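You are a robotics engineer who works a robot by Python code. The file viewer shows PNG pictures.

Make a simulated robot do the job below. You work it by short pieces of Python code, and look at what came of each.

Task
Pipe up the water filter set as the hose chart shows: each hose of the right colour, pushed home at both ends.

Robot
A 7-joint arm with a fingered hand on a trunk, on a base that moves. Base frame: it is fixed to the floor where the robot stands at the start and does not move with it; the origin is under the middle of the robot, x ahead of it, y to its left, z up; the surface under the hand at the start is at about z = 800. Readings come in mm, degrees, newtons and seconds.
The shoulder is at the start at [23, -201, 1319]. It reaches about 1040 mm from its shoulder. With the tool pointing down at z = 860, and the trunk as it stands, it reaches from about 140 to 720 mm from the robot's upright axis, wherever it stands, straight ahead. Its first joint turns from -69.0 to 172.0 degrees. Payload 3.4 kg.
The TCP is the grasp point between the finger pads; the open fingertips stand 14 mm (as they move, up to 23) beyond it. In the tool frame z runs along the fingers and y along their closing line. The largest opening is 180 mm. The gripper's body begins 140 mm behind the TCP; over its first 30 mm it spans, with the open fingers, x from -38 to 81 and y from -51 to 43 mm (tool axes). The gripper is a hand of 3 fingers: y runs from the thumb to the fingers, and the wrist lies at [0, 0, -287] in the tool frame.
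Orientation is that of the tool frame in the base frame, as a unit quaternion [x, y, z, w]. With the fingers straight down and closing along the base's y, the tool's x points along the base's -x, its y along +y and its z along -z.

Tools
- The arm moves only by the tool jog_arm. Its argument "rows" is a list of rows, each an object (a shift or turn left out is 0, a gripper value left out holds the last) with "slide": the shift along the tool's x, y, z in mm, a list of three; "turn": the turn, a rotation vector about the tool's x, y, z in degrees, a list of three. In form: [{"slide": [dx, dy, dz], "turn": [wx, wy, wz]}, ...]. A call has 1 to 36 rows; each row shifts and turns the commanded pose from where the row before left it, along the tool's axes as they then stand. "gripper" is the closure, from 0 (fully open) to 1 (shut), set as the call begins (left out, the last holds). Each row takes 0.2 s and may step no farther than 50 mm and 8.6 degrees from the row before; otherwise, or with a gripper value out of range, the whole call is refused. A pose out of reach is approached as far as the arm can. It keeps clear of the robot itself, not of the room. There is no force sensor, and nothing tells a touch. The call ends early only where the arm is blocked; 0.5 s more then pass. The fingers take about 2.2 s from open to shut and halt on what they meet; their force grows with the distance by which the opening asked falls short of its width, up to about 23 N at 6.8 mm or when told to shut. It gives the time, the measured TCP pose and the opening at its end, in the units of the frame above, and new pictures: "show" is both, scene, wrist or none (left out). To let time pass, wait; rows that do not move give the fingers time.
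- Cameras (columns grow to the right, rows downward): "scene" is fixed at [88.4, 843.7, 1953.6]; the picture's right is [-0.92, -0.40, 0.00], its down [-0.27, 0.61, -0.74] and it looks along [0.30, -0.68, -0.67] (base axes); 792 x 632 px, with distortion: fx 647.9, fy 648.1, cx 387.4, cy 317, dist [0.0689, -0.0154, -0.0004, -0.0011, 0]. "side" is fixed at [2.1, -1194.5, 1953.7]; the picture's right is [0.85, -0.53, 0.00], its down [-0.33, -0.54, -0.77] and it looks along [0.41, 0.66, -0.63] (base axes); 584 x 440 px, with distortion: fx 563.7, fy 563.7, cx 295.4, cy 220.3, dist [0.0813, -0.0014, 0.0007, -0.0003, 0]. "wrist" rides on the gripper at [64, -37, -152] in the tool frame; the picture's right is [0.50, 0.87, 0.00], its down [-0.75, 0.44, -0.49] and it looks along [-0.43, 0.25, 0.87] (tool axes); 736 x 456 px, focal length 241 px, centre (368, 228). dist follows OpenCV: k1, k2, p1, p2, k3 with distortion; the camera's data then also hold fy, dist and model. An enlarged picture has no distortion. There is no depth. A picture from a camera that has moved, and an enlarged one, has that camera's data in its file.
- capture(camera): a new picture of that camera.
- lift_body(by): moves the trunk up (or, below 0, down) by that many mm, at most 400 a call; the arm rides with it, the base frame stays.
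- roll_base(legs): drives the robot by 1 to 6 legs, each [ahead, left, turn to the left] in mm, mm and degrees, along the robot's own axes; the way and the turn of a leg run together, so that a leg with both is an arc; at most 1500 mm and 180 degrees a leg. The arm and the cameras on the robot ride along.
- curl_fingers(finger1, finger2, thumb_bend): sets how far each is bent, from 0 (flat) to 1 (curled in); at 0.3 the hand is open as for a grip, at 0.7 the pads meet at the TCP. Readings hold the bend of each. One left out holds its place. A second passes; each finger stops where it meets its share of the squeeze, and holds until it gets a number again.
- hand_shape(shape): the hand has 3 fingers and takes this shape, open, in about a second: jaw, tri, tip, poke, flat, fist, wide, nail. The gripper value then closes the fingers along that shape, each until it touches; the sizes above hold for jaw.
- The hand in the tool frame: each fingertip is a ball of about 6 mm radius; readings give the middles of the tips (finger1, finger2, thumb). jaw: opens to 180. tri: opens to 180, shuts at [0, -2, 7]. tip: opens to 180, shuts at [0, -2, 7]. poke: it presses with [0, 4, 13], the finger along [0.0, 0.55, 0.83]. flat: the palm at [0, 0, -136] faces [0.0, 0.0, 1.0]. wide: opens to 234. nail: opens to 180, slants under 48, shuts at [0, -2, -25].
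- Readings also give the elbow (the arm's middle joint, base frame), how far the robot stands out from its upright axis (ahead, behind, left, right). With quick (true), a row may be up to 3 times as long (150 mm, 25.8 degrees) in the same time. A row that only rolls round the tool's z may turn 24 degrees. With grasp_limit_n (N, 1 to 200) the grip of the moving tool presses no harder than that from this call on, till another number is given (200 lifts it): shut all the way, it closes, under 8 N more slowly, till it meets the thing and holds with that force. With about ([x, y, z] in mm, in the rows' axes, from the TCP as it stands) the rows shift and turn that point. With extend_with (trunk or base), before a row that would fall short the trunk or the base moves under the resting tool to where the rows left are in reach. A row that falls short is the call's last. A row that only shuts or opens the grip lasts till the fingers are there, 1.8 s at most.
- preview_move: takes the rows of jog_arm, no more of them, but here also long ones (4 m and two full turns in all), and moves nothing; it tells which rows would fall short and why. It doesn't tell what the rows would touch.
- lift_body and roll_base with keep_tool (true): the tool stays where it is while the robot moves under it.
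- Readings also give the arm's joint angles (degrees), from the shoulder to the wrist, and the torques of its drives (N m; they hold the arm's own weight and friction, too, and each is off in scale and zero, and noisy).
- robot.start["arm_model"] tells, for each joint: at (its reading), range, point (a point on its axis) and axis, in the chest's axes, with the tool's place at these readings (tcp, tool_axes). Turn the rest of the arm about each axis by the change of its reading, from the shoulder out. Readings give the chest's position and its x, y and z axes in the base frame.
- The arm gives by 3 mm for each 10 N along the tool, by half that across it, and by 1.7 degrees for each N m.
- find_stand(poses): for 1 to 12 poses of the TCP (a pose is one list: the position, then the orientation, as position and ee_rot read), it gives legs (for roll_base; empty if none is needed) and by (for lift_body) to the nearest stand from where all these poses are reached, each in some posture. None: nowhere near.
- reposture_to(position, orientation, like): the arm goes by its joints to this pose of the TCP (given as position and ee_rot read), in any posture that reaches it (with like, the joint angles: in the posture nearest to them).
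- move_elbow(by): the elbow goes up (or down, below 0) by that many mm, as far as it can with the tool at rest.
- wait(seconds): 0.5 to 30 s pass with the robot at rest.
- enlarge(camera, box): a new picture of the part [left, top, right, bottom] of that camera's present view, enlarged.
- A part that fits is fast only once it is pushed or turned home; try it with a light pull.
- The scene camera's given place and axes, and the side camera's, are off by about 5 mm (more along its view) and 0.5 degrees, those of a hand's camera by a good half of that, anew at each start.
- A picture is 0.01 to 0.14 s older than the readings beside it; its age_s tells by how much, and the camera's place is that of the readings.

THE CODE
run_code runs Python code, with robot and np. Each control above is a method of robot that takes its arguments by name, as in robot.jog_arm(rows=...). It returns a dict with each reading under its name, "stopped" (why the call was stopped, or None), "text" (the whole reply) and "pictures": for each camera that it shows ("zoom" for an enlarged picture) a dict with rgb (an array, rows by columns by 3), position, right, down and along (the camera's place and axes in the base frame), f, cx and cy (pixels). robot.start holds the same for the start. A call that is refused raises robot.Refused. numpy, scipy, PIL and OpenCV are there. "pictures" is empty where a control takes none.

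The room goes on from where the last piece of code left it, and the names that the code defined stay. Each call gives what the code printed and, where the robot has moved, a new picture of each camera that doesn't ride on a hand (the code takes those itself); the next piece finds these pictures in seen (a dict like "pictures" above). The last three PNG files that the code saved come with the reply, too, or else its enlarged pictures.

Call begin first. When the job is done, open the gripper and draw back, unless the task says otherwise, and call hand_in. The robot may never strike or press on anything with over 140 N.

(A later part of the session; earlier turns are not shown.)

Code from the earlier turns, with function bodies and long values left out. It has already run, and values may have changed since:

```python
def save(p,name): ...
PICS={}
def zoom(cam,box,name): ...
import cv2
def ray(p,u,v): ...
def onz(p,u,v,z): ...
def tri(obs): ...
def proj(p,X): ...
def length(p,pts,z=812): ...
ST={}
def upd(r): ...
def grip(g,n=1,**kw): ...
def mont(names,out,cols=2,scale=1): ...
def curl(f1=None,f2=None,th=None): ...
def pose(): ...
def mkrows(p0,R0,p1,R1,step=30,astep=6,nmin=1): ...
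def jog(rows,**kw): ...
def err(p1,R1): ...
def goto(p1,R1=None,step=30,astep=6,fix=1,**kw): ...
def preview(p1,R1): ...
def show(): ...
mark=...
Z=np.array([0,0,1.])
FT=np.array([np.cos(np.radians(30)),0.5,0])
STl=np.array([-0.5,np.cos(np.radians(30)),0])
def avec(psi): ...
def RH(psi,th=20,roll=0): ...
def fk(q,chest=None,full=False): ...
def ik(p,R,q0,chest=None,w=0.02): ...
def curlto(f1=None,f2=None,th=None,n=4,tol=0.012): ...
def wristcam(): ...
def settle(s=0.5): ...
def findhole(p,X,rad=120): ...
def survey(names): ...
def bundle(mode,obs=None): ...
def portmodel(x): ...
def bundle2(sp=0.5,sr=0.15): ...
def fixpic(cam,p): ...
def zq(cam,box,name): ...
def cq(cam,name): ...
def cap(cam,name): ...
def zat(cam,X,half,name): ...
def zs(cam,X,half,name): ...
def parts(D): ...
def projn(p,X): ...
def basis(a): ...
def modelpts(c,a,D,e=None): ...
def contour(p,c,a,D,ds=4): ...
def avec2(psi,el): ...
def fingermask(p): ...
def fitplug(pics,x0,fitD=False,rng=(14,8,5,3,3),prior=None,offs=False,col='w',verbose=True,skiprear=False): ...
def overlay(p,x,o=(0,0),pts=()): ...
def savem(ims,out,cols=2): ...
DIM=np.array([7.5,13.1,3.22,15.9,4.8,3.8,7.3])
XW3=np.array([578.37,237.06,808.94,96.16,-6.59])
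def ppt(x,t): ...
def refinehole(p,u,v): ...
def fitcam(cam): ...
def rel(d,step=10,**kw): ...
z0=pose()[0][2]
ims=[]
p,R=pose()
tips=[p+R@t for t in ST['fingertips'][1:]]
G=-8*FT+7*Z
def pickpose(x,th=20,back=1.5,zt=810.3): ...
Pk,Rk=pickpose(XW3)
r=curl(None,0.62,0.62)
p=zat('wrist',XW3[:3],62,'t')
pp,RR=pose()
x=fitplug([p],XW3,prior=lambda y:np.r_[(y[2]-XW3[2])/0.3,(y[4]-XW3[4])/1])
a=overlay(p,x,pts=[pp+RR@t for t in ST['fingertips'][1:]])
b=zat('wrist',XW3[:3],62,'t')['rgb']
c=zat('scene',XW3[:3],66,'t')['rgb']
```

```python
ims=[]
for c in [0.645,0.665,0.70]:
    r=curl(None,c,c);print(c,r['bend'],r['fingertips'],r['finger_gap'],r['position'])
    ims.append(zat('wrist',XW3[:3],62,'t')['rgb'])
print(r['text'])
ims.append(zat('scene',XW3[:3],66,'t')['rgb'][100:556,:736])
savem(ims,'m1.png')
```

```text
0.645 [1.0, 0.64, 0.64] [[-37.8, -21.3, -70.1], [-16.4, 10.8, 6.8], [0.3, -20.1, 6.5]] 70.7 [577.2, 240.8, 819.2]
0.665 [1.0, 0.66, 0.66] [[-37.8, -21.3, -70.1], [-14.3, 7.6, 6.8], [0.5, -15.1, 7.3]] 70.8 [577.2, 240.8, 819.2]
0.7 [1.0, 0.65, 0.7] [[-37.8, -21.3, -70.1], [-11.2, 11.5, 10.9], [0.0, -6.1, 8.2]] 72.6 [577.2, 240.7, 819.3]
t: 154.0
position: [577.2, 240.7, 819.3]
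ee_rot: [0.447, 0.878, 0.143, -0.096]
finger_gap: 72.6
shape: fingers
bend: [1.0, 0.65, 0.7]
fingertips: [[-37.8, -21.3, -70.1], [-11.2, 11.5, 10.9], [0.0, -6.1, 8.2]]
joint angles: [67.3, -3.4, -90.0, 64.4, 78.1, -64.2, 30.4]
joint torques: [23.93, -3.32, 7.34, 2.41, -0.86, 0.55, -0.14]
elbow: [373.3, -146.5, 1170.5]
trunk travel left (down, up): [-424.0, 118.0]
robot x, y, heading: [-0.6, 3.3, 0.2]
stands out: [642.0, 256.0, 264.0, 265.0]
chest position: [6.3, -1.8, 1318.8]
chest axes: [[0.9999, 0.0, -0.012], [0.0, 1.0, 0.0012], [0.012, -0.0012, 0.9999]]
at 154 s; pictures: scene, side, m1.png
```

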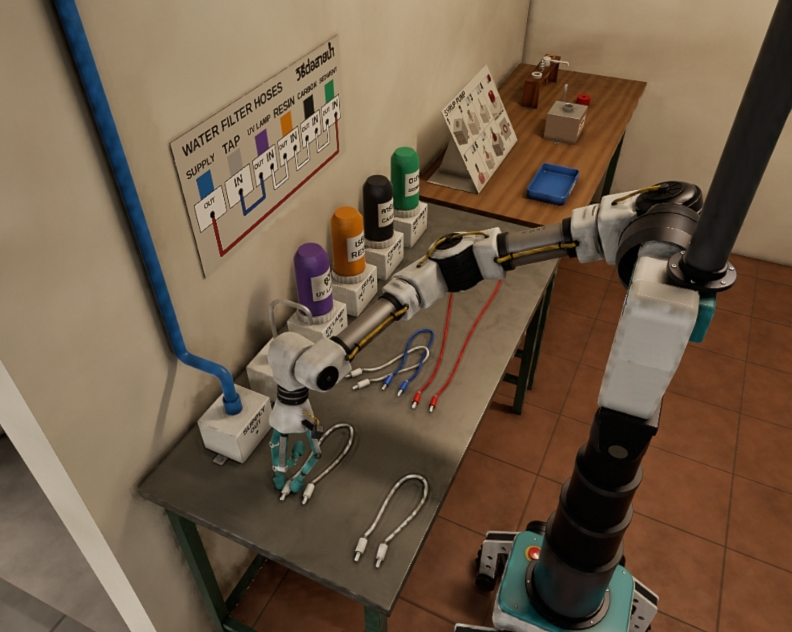

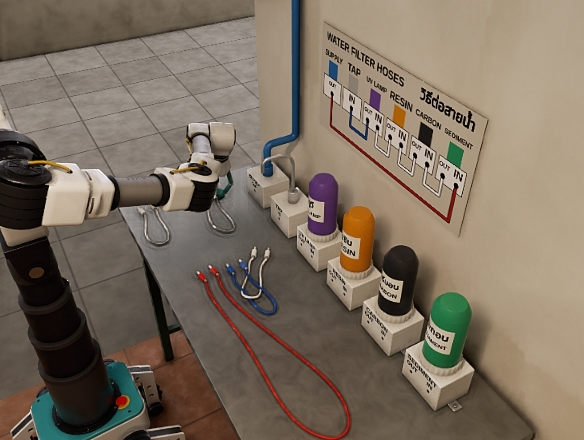

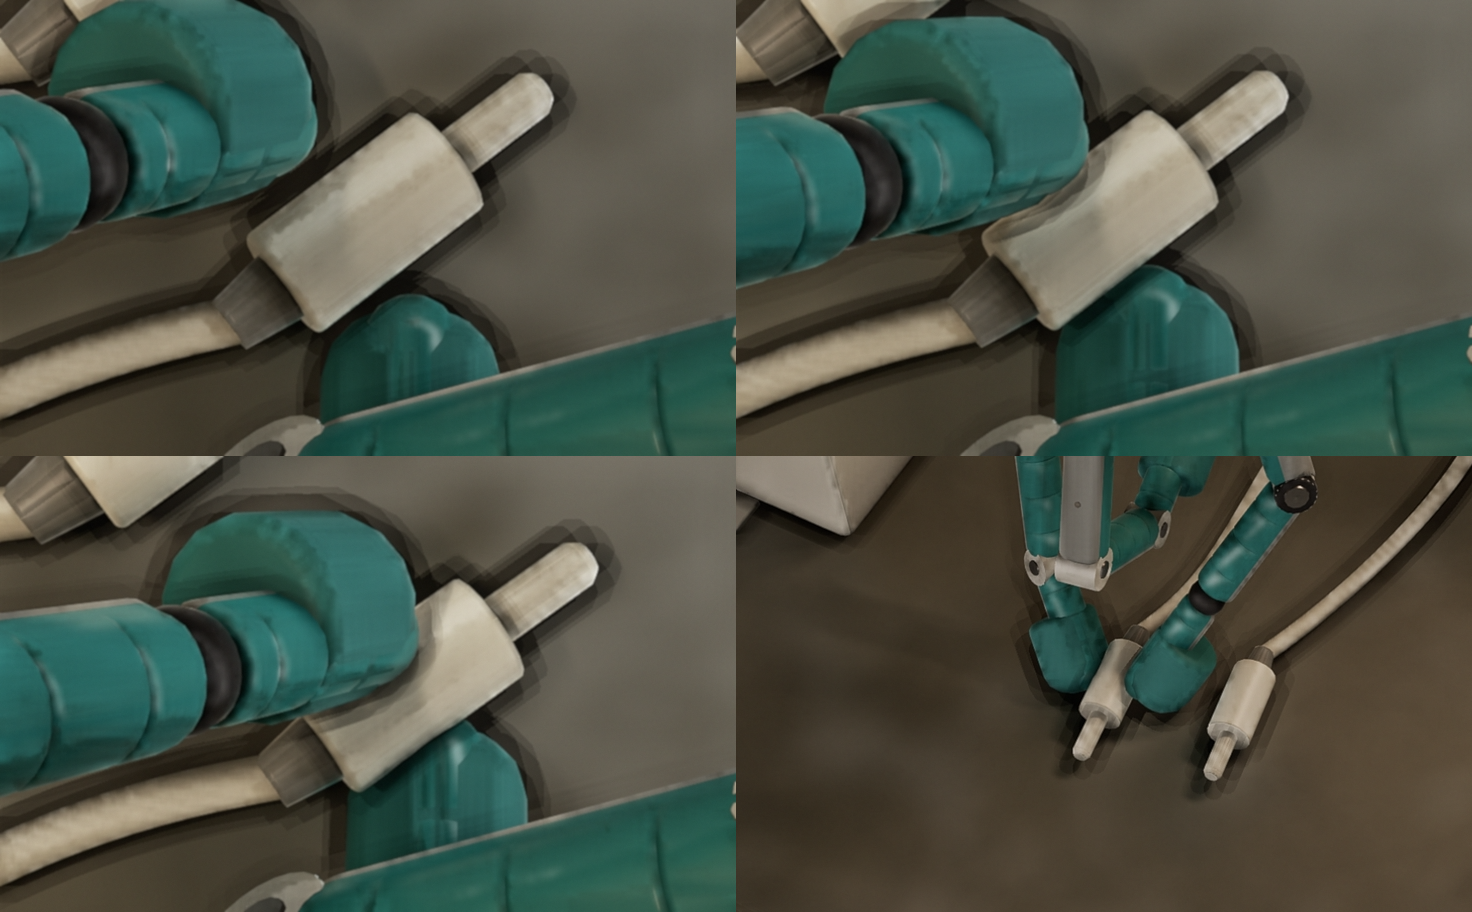

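```python
def totool(x,pp,RR): return RR.T@(x[:3]-pp),RR.T@avec2(x[3],x[4])
def toworld(h,pp,RR):
    a=RR@h[1];return np.r_[pp+RR@h[0],np.degrees(np.arctan2(a[1],a[0])),np.degrees(np.arcsin(a[2]))]
def inhand(h):
    c,a=h;return dict(f=round(c@FT,1),s=round(c@STl,1),z=round(c[2],1),yaw=round(np.degrees(np.arctan2(a@STl,a@FT)),1),tilt=round(np.degrees(np.arcsin(a[2])),1))
pp,RR=pose();H=totool(np.r_[XW3[:3]+[2,3.5,0],93,-7],pp,RR)
def look(H,cams=('wrist','scene'),rng=(20,14,8,5,3,3),out='m1.png',prior=None,pts=()):
    pp,RR=pose();x0=toworld(H,pp,RR);pics=[zat(c,x0[:3]+avec2(*x0[3:])*8,{'wrist':62,'scene':66,'side':49}[c],'l_'+c) for c in cams]
    tp,tR=pics[0]['tp'],pics[0]['tR'];x0=toworld(H,tp,tR)
    x=fitplug(pics,x0,rng=rng,offs=len(cams)>1,skiprear=True,prior=prior)
    ims=[]
    for i,p in enumerate(pics):
        im=overlay(p,x,fitplug.o[2*i:2*i+2],pts)
        if p['cam']!='wrist':
            u,v=proj(p,x[:3]).astype(int);u=min(max(u,184),im.shape[1]-184);v=min(max(v,114),im.shape[0]-114);im=cv2.resize(im[v-114:v+114,u-184:u+184],None,fx=2,fy=2,interpolation=cv2.INTER_CUBIC)
        ims.append(im)
    if out: savem(ims,out)
    look.ims=ims
    H=totool(x,tp,tR);print('in hand',{k:float(v) for k,v in inhand(H).items()},'tips',ST['fingertips'][1:]);return x,H
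x,H=look(H,out='m1.png')
rel([0,0,12],step=3);settle();x,H=look(H,out='m2.png')
rel([0,0,28],step=6);settle();x,H=look(H,out='m3.png')
```

```text
fit [581.91 241.91 808.09  95.24  -3.41] n [113, 82] rms 0.54 offs [-7.22  0.31 -0.9   0.58] 
in hand {'f': -2.8, 's': 4.7, 'z': 10.7, 'yaw': 1.0, 'tilt': 23.1} tips [[-11.2, 11.5, 10.9], [0.0, -6.1, 8.2]]
fit [580.65 243.18 820.88  94.9   -3.73] n [114, 85] rms 0.55 offs [-6.34 -0.29 -1.51  0.28] 
in hand {'f': -3.0, 's': 4.6, 'z': 10.6, 'yaw': 1.3, 'tilt': 23.5} tips [[-11.2, 11.5, 10.9], [0.0, -6.1, 8.2]]
fit [581.46 242.31 848.56  94.82  -1.73] n [118, 87] rms 0.5 offs [-5.51  0.75 -0.7   1.12] 
in hand {'f': -3.1, 's': 4.7, 'z': 11.1, 'yaw': 1.4, 'tilt': 21.5} tips [[-11.2, 11.5, 10.9], [0.0, -6.1, 8.2]]
at 158 s; pictures: scene, side, m1.png, m2.png, m3.png
```

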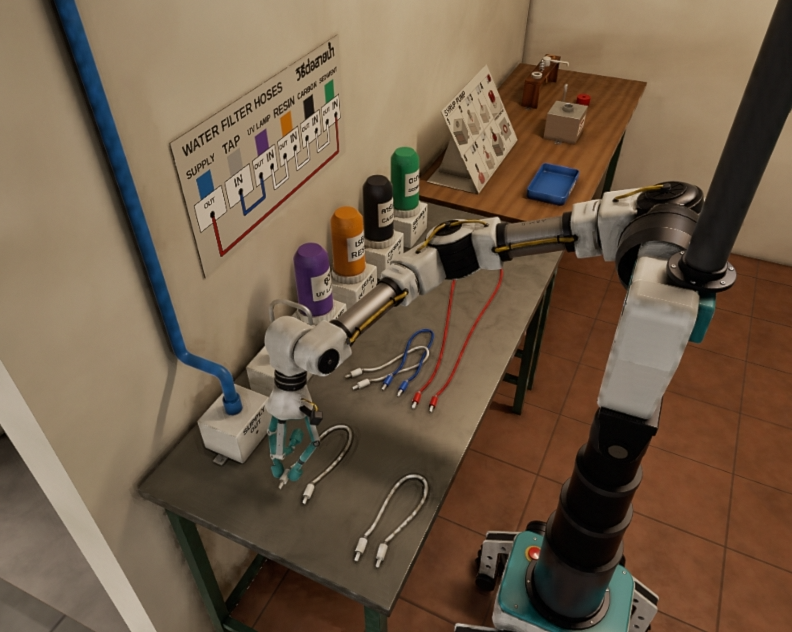

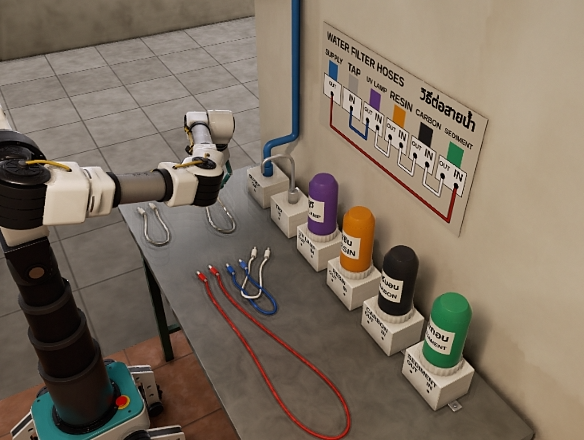

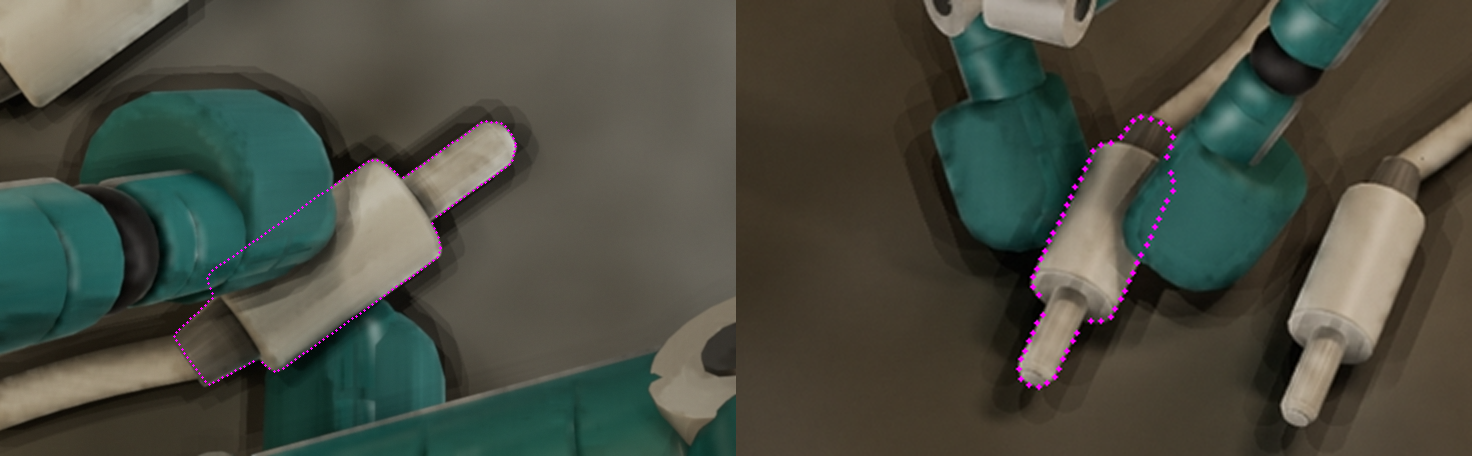

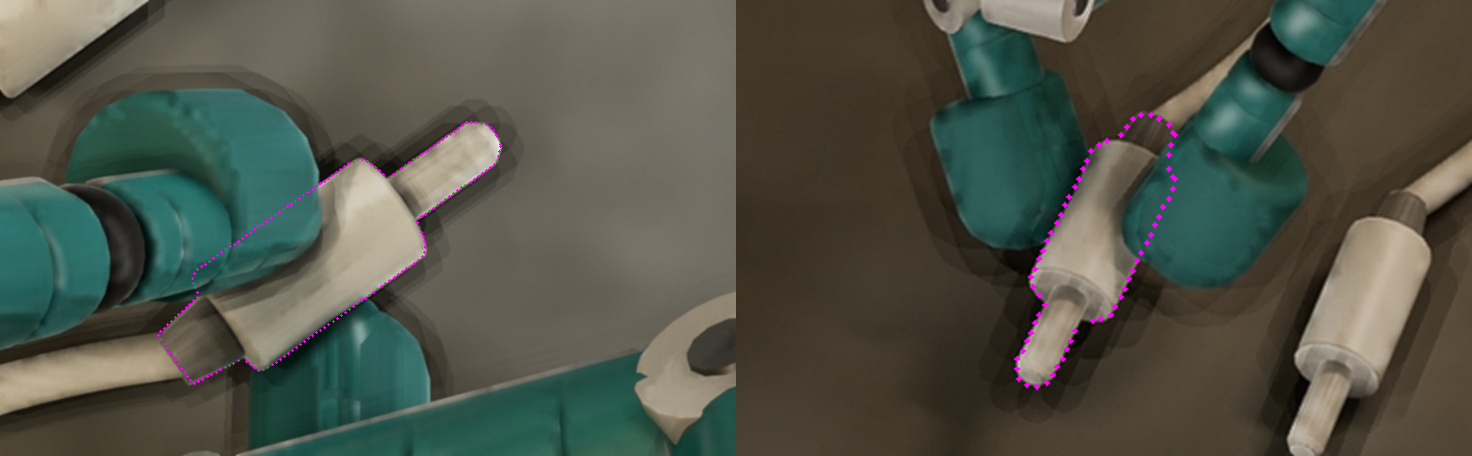

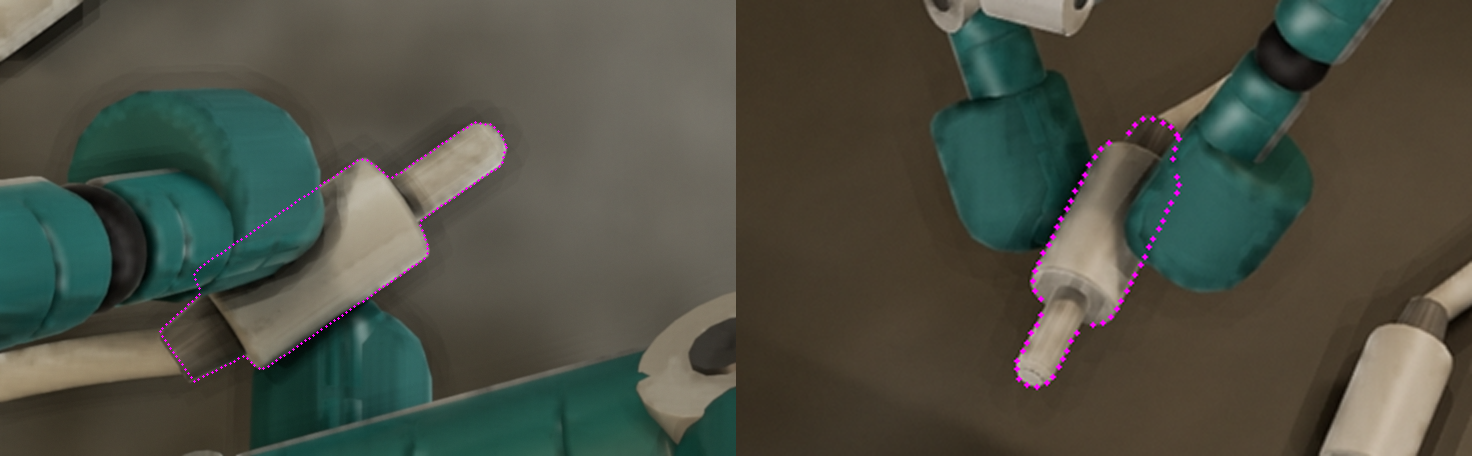

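```python
goto([560,190,1000],RH(80,25),step=15,astep=3,fix=0);settle();x,H=look(H,cams=('wrist',),out=None);a=look.ims
goto([545,200,1150],RH(60,30),step=15,astep=3,fix=0);settle();x,H=look(H,cams=('wrist',),out=None);a+=look.ims
goto([540,210,1275],RH(40,35),step=12,astep=3,fix=0);settle(1);x,H=look(H,cams=('wrist',),out=None);a+=look.ims
settle(3);x,H=look(H,cams=('wrist',),out=None);a+=look.ims
savem(a,'m1.png');show()
```

```text
fit [564.19 190.7  989.43  78.     7.73] n [129] rms 0.86 offs  
in hand {'f': -3.6, 's': 4.4, 'z': 11.4, 'yaw': 2.4, 'tilt': 17.0} tips [[-11.2, 11.5, 10.9], [0.0, -6.1, 8.2]]
fit [ 551.47  199.77 1137.16   57.39   17.81] n [126] rms 0.65 offs  
in hand {'f': -3.6, 's': 4.7, 'z': 12.1, 'yaw': 2.4, 'tilt': 12.4} tips [[-11.2, 11.5, 10.9], [0.0, -6.1, 8.2]]
fit [ 547.24  211.15 1263.11   35.08   26.31] n [120] rms 0.89 offs  
in hand {'f': -3.7, 's': 4.8, 'z': 13.2, 'yaw': 4.2, 'tilt': 8.2} tips [[-13.0, 11.1, 10.6], [0.0, -6.1, 8.2]]
fit [ 511.4   216.65 1310.3    -2.66   32.18] n [57] rms 1.14 offs  
in hand {'f': 3.2, 's': -22.3, 'z': -39.3, 'yaw': 34.9, 'tilt': -4.8} tips [[-8.5, -2.2, 7.2], [-0.2, -7.0, 6.9]]
pos [540.6, 211.2, 1276.7] q [97.6, 8.9, -71.2, 109.5, 72.9, -89.5, 119.6] base [-0.6, 3.3, 0.2] elbow [401.4, -228.7, 1375.8] bend [1.0, 0.7, 0.7]
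at 173 s; pictures: scene, side, m1.png
```

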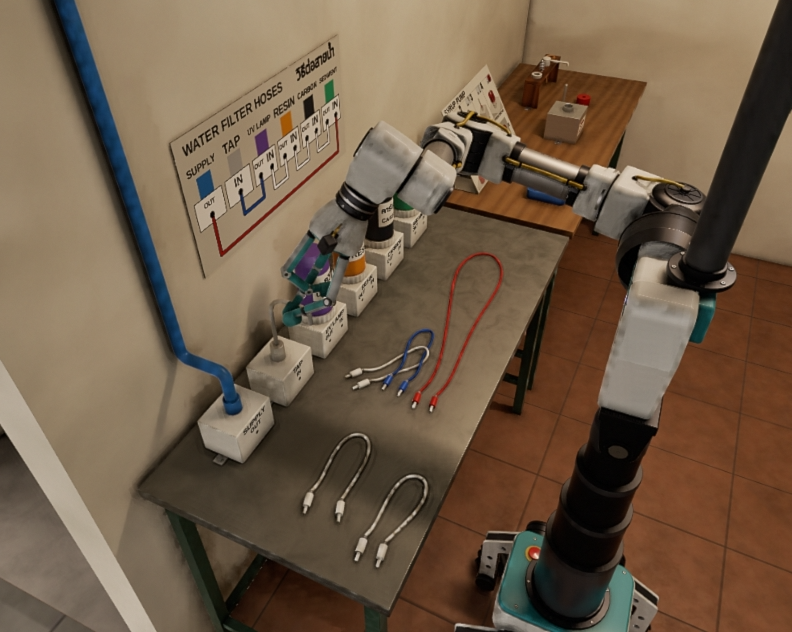

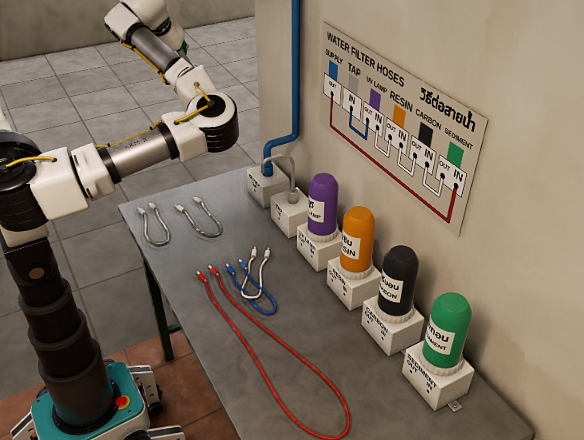

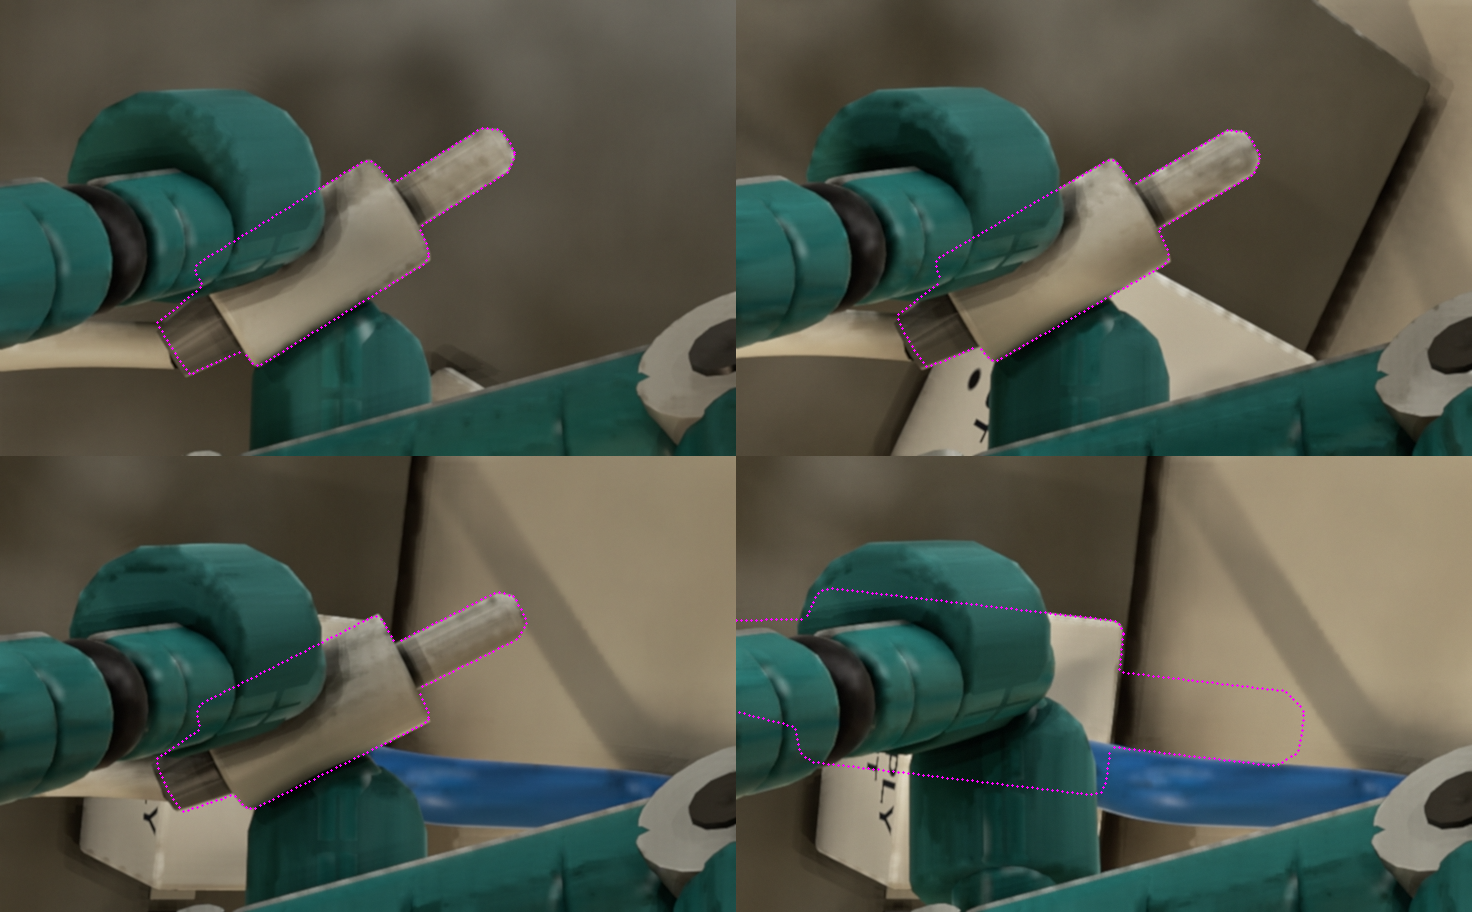

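```python
r=curlto(None,0.6,0.6)
goto([480,200,950],RH(90,20),fix=0);settle()
S=fixpic('scene',seen['scene'])
for q in [(304,512),(311,492),(338,521),(341,501)]: print(onz(S,*q,808))
goto([490,215,890],RH(90,20),fix=0);settle()
zs('wrist',[490,265,808],80,'p1');zs('scene',[490,230,808],80,'p2')
```

```text
[524.19 277.64 808.  ]
[533.1  232.92 808.  ]
[454.02 268.92 808.  ]
[468.28 227.6  808.  ]
at 179 s; pictures: scene, side, p1.png, p2.png
```

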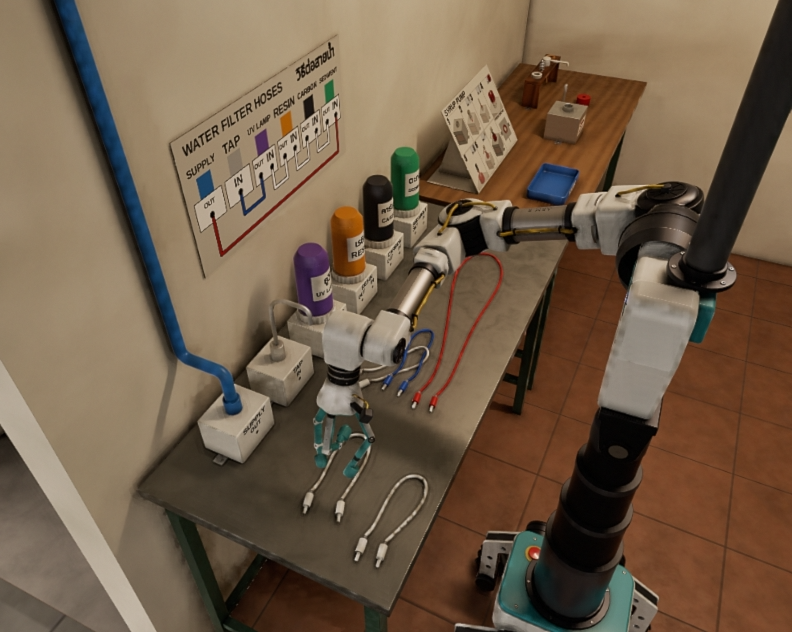

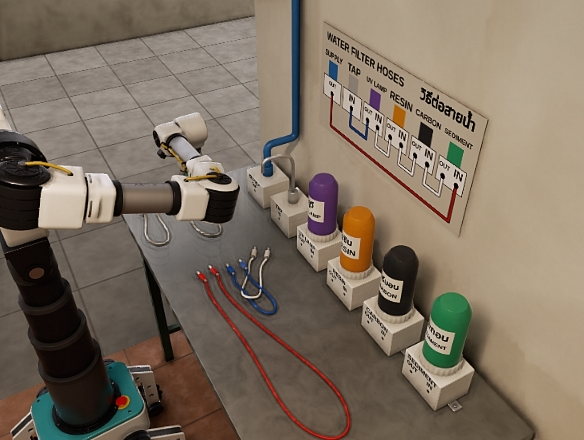

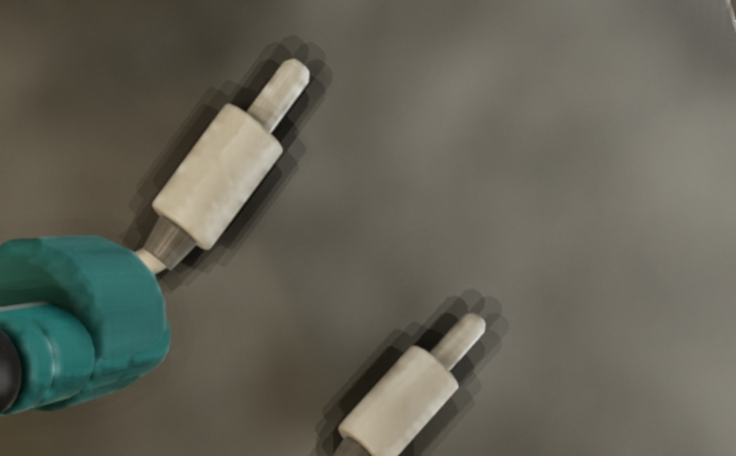

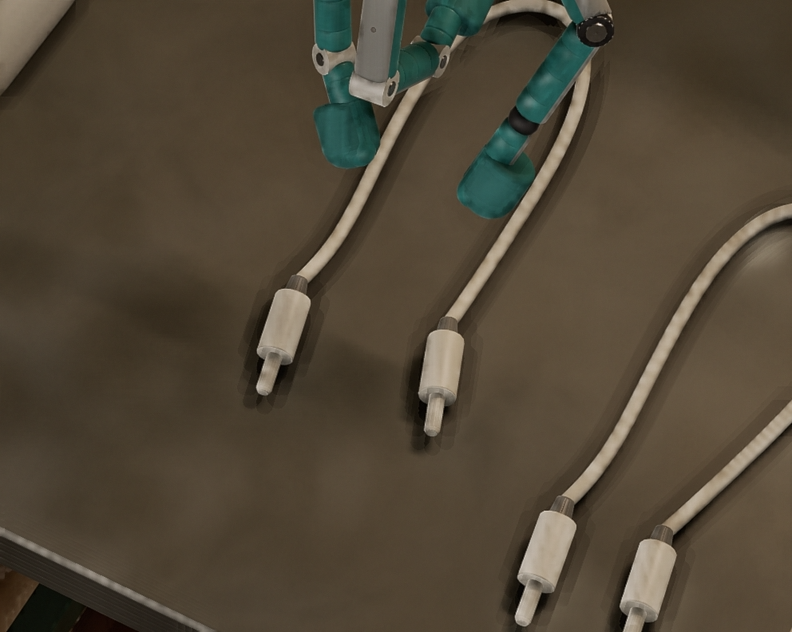

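```python
def coarse(p,x0,px=40,dpsi=(-12,-8,-4,0,4,8,12),dels=(0,)):
    im=cv2.GaussianBlur(p['rgb'].astype(np.float32),(0,0),1.5);gx=cv2.Sobel(im,cv2.CV_32F,1,0)/8;gy=cv2.Sobel(im,cv2.CV_32F,0,1)/8;fm=fingermask(p);gx[fm]=0;gy[fm]=0
    Hh,W=fm.shape;sh=np.stack(np.meshgrid(np.arange(-px,px+1,2),np.arange(-px,px+1,2)),-1).reshape(-1,2);best=(-1,)
    ppm=p['f']/np.linalg.norm(x0[:3]-p['position'])
    for d in dpsi:
      for de in dels:
        C=contour(p,x0[:3],avec2(x0[3]+d,x0[4]+de),DIM,max(2,ppm*0.8));C=C[C[:,0]!=2]
        Q=np.clip((C[None,:,4:6]+sh[:,None]).round().astype(int),0,[W-1,Hh-1])
        g=gx[Q[...,1],Q[...,0]]*C[None,:,6,None]+gy[Q[...,1],Q[...,0]]*C[None,:,7,None]
        sc=np.minimum(np.linalg.norm(g,axis=2),12).mean(1);k=sc.argmax()
        if sc[k]>best[0]: best=(sc[k],d,de,sh[k])
    uv=proj(p,x0[:3])+best[3];return uv,x0[3]+best[1],x0[4]+best[2],best[0]
def locate(x0,cam='wrist',px=50,z=808.3,half=None):
    x0=np.array(x0,float);p=zat(cam,ppt(x0,5),half or {'wrist':62,'scene':66,'side':49}[cam],'loc')
    uv,psi,el,sc=coarse(p,x0,px);x1=np.r_[onz(p,*uv,z),psi,el]
    x=fitplug([p],x1,rng=(8,5,3,3),skiprear=True,prior=lambda y:np.r_[(y[2]-z)/0.05,(y[4]+2)/0.7]);locate.im=overlay(p,x);locate.p=p;locate.sc=sc
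    return x
def frompix(p,tip,rear):
    T=onz(p,*tip,807.5);B=onz(p,*rear,809);a=(T-B);a[2]=0;a/=np.linalg.norm(a);c=(T+B)/2-a*4.3;return np.r_[c[:2],808.3,np.degrees(np.arctan2(a[1],a[0])),-2]
OPEN=0.62
def approach(x0,th=25,back=2.0,zt=809.3,hover=45,op=OPEN):
    x=np.array(x0,float);Pk,Rk=pickpose(x,th,back,zt)
    if abs(ST['bend'][1]-op)>0.012 or abs(ST['bend'][2]-op)>0.012: curlto(None,op,op)
    goto(Pk+[0,0,hover],Rk,fix=0);settle();x=locate(x);Pk,Rk=pickpose(x,th,back,zt)
    goto(Pk+[0,0,14],Rk,step=12,fix=0);settle();x=locate(x,px=16);Pk,Rk=pickpose(x,th,back,zt)
    approach.d=Pk-locate.p['tp'];approach.R=Rk;print('to go',approach.d,'yaw err',err(Pk,Rk)[1]);return x
def pinch(x,c=0.673):
    rel(approach.d+[0,0,2.0],step=5);curl(None,0.648,0.648);rel([0,0,-2.0]);t0=np.array(ST['joint torques'])
    r=curl(None,c,c);print('pinch',r['position'],r['bend'],r['fingertips'][1:],r['joint torques'])
    pp,RR=pose();xx=x.copy();xx[:3]+=avec(x[3])*1;return totool(xx,pp,RR)
x=frompix(PICS['p2'],(263,390),(299,278));print(x)
x=approach(x,th=30);H=pinch(x)
x,H=look(H,out='m1.png')
rel([0,0,35],step=7);x,H=look(H,out=None)
for k in range(4):
    settle(3);x,H=look(H,out='m2.png')
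```

```text
[529.84 250.37 808.3  102.14  -2.  ]
fit [529.78 252.12 808.31 101.08  -6.29] n [130] rms 0.77 offs  
fit [529.82 251.43 808.69 100.74  -6.47] n [185] rms 0.92 offs  
to go [  1.1   -1.04 -11.29] yaw err [ 0.04 -0.05 -0.5 ]
pinch [529.2, 252.7, 820.1] [1.0, 0.67, 0.66] [[-10.6, 7.0, 6.7], [-0.7, -12.6, 6.8]] [23.4, -3.19, 8.47, 3.17, -0.77, 0.56, -0.14]
fit [528.97 252.16 810.75 101.17  -6.65] n [117, 93] rms 0.56 offs [-1.93  1.25 -0.34  2.56] 
in hand {'f': -4.9, 's': -0.7, 'z': 8.1, 'yaw': 0.1, 'tilt': 36.6} tips [[-10.6, 7.0, 6.7], [-0.7, -12.6, 6.8]]
fit [529.2  252.89 844.87 101.37  -2.31] n [119, 90] rms 0.52 offs [-2.04 -1.47 -1.24 -0.01] 
in hand {'f': -5.2, 's': 0.2, 'z': 9.2, 'yaw': -0.2, 'tilt': 32.2} tips [[-10.6, 7.0, 6.7], [-0.7, -12.6, 6.8]]
fit [528.86 252.77 845.41 101.2   -2.38] n [120, 90] rms 0.55 offs [-3.29 -0.58 -1.41  0.29] 
in hand {'f': -4.9, 's': -0.0, 'z': 8.6, 'yaw': 0.0, 'tilt': 32.3} tips [[-10.6, 7.0, 6.7], [-0.7, -12.6, 6.8]]
fit [528.94 252.77 845.09 101.21  -2.33] n [121, 86] rms 0.55 offs [-2.28 -1.02 -1.33  0.1 ] 
in hand {'f': -5.1, 's': 0.1, 'z': 8.9, 'yaw': 0.0, 'tilt': 32.3} tips [[-10.6, 7.0, 6.7], [-0.7, -12.6, 6.8]]
fit [528.93 252.79 845.21 101.28  -2.29] n [121, 88] rms 0.56 offs [-3.01 -0.78 -1.41  0.23] 
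in hand {'f': -5.0, 's': 0.0, 'z': 8.8, 'yaw': -0.1, 'tilt': 32.2} tips [[-10.6, 7.0, 6.7], [-0.7, -12.6, 6.8]]
fit [528.88 252.78 845.3  101.19  -2.31] n [121, 87] rms 0.55 offs [-3.03 -0.65 -1.41  0.27] 
in hand {'f': -5.0, 's': -0.0, 'z': 8.7, 'yaw': 0.0, 'tilt': 32.3} tips [[-10.6, 7.0, 6.7], [-0.7, -12.6, 6.8]]
at 201 s; pictures: scene, side, m1.png, m2.png
```

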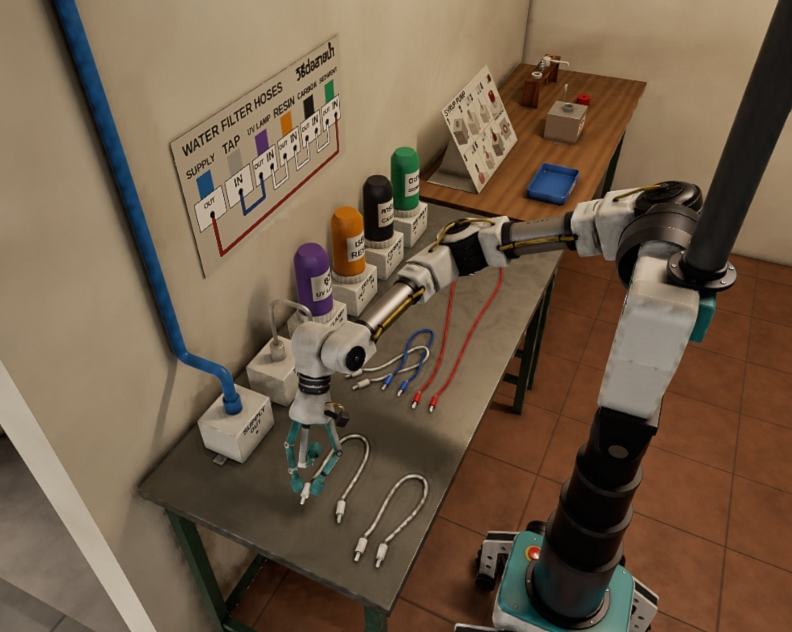

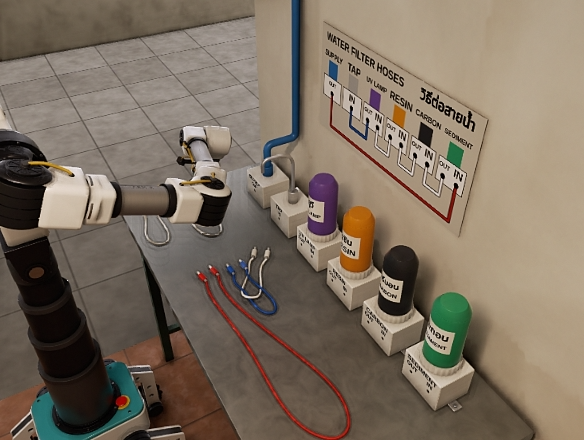

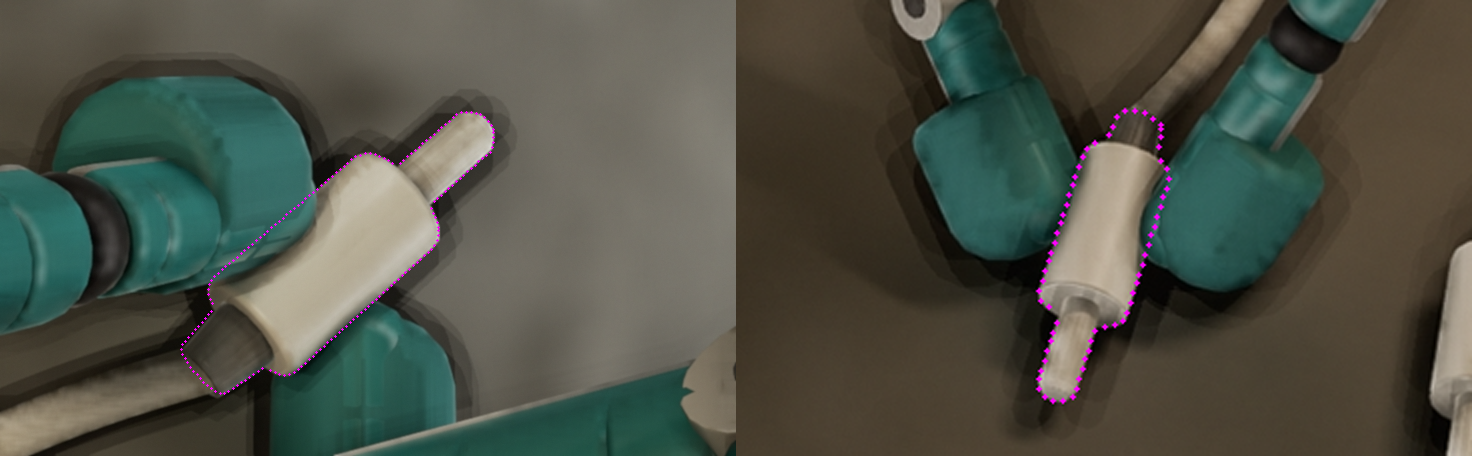

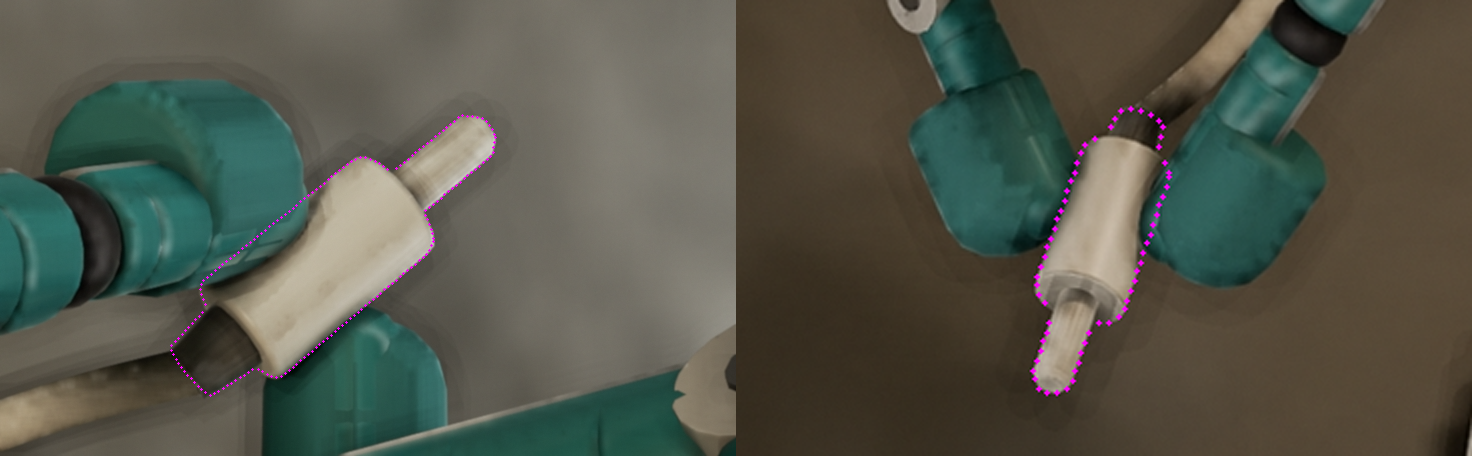

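```python
rel([0,0,-34],step=7);curl(None,0.62,0.62);rel([0,0,70],step=15)
def RC(psi,th=0):
    a=avec(psi);t=np.radians(th);return np.column_stack([-(a*np.cos(t)+Z*np.sin(t)),np.cross(Z,a),a*np.sin(t)-Z*np.cos(t)])
x=locate(np.r_[529.5,252,808.3,101,-3]);XC=x
def openall():
    curlto(None,0.4,0.4);curlto(0.4,None,None);upd(robot.hand_shape(shape='jaw'))
rel([0,0,30]);openall();grip(0.75)
p0,R0=pose();Rm=RH(180,5)
goto([510,240,920],Rm,fix=0);show()
goto(np.r_[x[:2],880],RC(x[3]),fix=0);settle();show();print(ST['fingertips'])
x=locate(x);savem([locate.im,cq('wrist','t')['rgb']],'m1.png')
```

```text
fit [530.07 251.61 808.3  101.86  -5.12] n [100] rms 0.57 offs  
pos [510.1, 241.4, 920.8] q [82.0, -11.4, -95.7, 70.5, 88.2, -84.4, -37.9] base [-0.6, 3.3, 0.2] elbow [387.5, -92.8, 1256.3] bend [0.6, 0.6, 0.6]
pos [529.9, 251.2, 879.5] q [80.3, -14.2, -101.1, 66.3, 84.1, -78.6, -109.7] base [-0.6, 3.3, 0.2] elbow [379.9, -76.6, 1243.8] bend [0.6, 0.6, 0.6]
[[24.6, 14.9, 7.0], [-24.8, 15.1, 6.7], [-0.6, -28.8, 6.8]]
fit [530.57 251.91 809.35 101.27  -6.19] n [187] rms 1.7 offs
at 221 s; pictures: scene, side, m1.png
```

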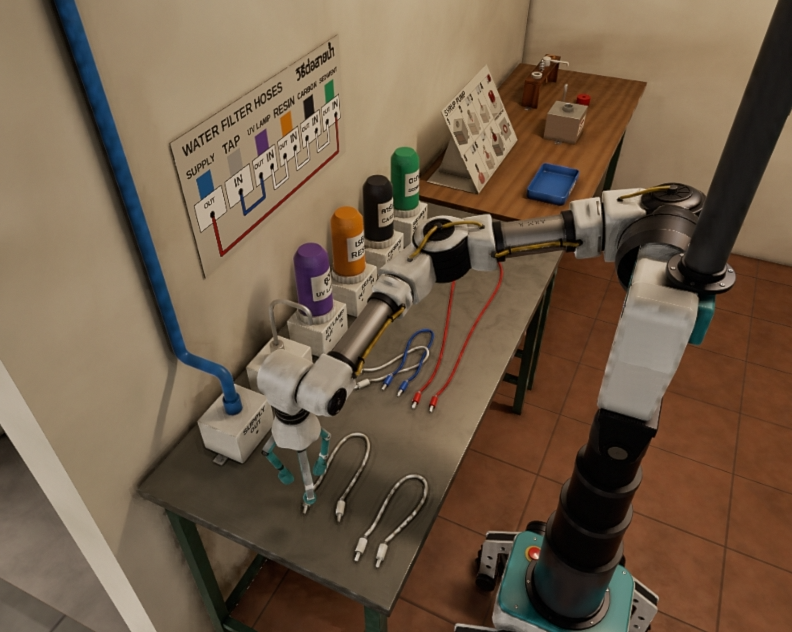

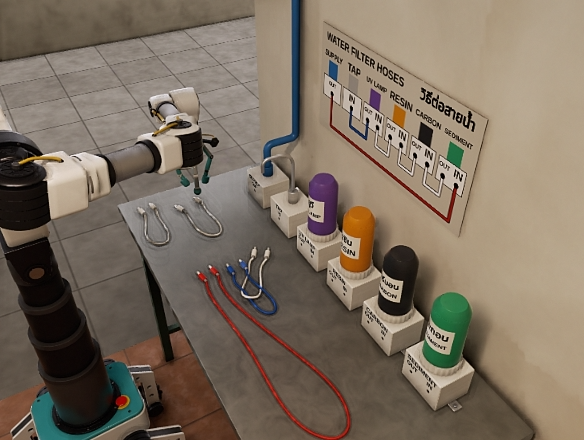

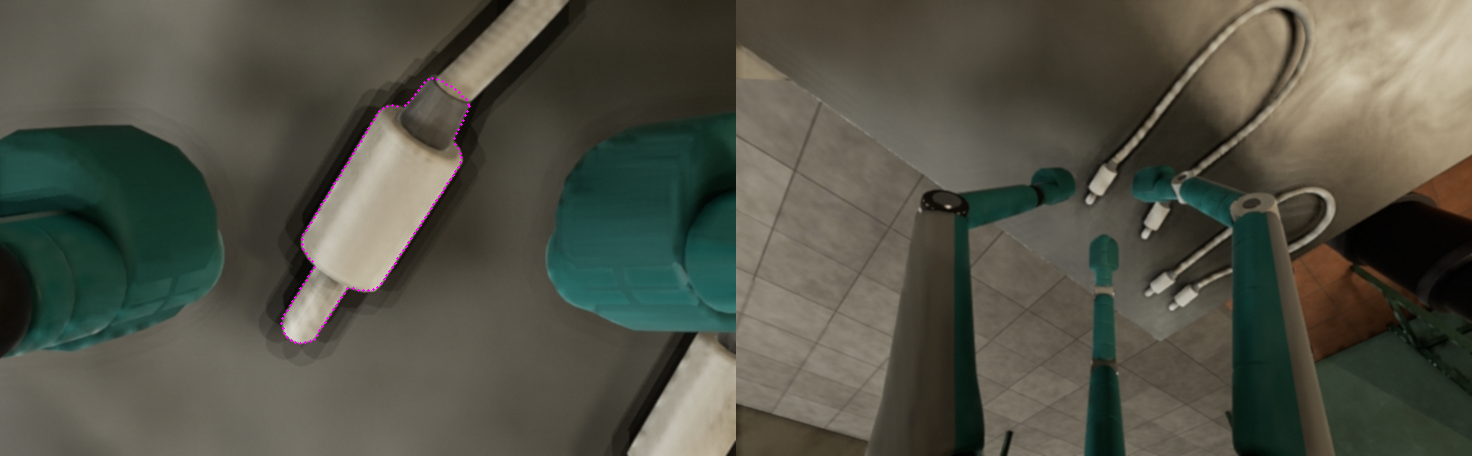

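```python
upd(robot.hand_shape(shape='nail'));grip(0.82);print(ST['fingertips'],ST['finger_gap'])
Rk=RC(x[3]);Gc=np.array([0,-4,-25.]);Pk=np.r_[x[:2],809]-Rk@Gc;print(Pk)
goto(Pk+[0,0,12],Rk,step=12,fix=0);settle();x=locate(x,px=16);Pk=np.r_[x[:2],809]-Rk@Gc
rel(Pk-locate.p['tp']+[0,0,3],step=4);settle();t0=np.array(ST['joint torques']);z0=pose()[0][2]
for k in range(5):
    rel([0,0,-1.5]);dt=np.array(ST['joint torques'])-t0;print(ST['position'],round(z0-1.5*(k+1),1),dt)
    if dt[0]<-1.3: break
a=zat('wrist',x[:3],62,'t')['rgb']
r=grip(1.0,grasp_limit_n=8);print(r['fingertips'],r['finger_gap'],r['bend'],r['position'])
pp,RR=pose();H=totool(x,pp,RR)
x,H=look(H,out=None);b=look.ims
rel([0,0,40],step=8);x,H=look(H,out=None);savem([a]+b+look.ims,'m1.png')
```

```text
[[19.4, 11.3, -26.1], [-19.1, 11.1, -25.0], [0.2, -22.7, -24.9]] 31.2
[526.65 251.13 784.  ]
fit [529.94 253.25 808.48 101.28  -6.19] n [171] rms 1.0 offs  
[526.1, 249.8, 786.9] 785.9 [-0.45 -0.75 -0.09 -0.22  0.08  0.1   0.01]
[526.8, 249.9, 784.0] 784.4 [-0.37 -0.93 -0.18 -0.34 -0.02  0.13  0.  ]
[525.9, 250.5, 781.9] 782.9 [-0.23 -0.53  0.05 -0.25 -0.08  0.15 -0.04]
[525.8, 251.3, 781.8] 781.4 [-0.84 -0.58 -0.86 -0.53  0.08 -0.04 -0.03]
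[525.7, 251.3, 781.3] 779.9 [-1.95 -0.39 -1.13 -0.26  0.21  0.11  0.04]
[[8.9, 5.8, -27.2], [-8.7, 7.6, -27.2], [-0.4, -13.9, -26.5]] 17.0 [0.73, 0.73, 0.48] [526.4, 249.9, 781.0]
fit [530.09 251.62 811.43 101.28 -11.66] n [76, 58] rms 0.89 offs [ 0.97 -1.04  1.74  0.82] 
in hand {'f': -2.7, 's': -3.1, 'z': -30.5, 'yaw': 150.1, 'tilt': 11.8} tips [[-8.7, 7.6, -27.2], [-0.4, -13.9, -26.5]]
fit [530.31 252.61 851.15  97.8   -9.77] n [78, 64] rms 0.73 offs [-1.56  0.36  1.95 -0.41] 
in hand {'f': -2.4, 's': -3.2, 'z': -30.5, 'yaw': 153.5, 'tilt': 10.0} tips [[-8.7, 7.6, -27.2], [0.0, -13.6, -26.2]]
at 236 s; pictures: scene, side, m1.png
```

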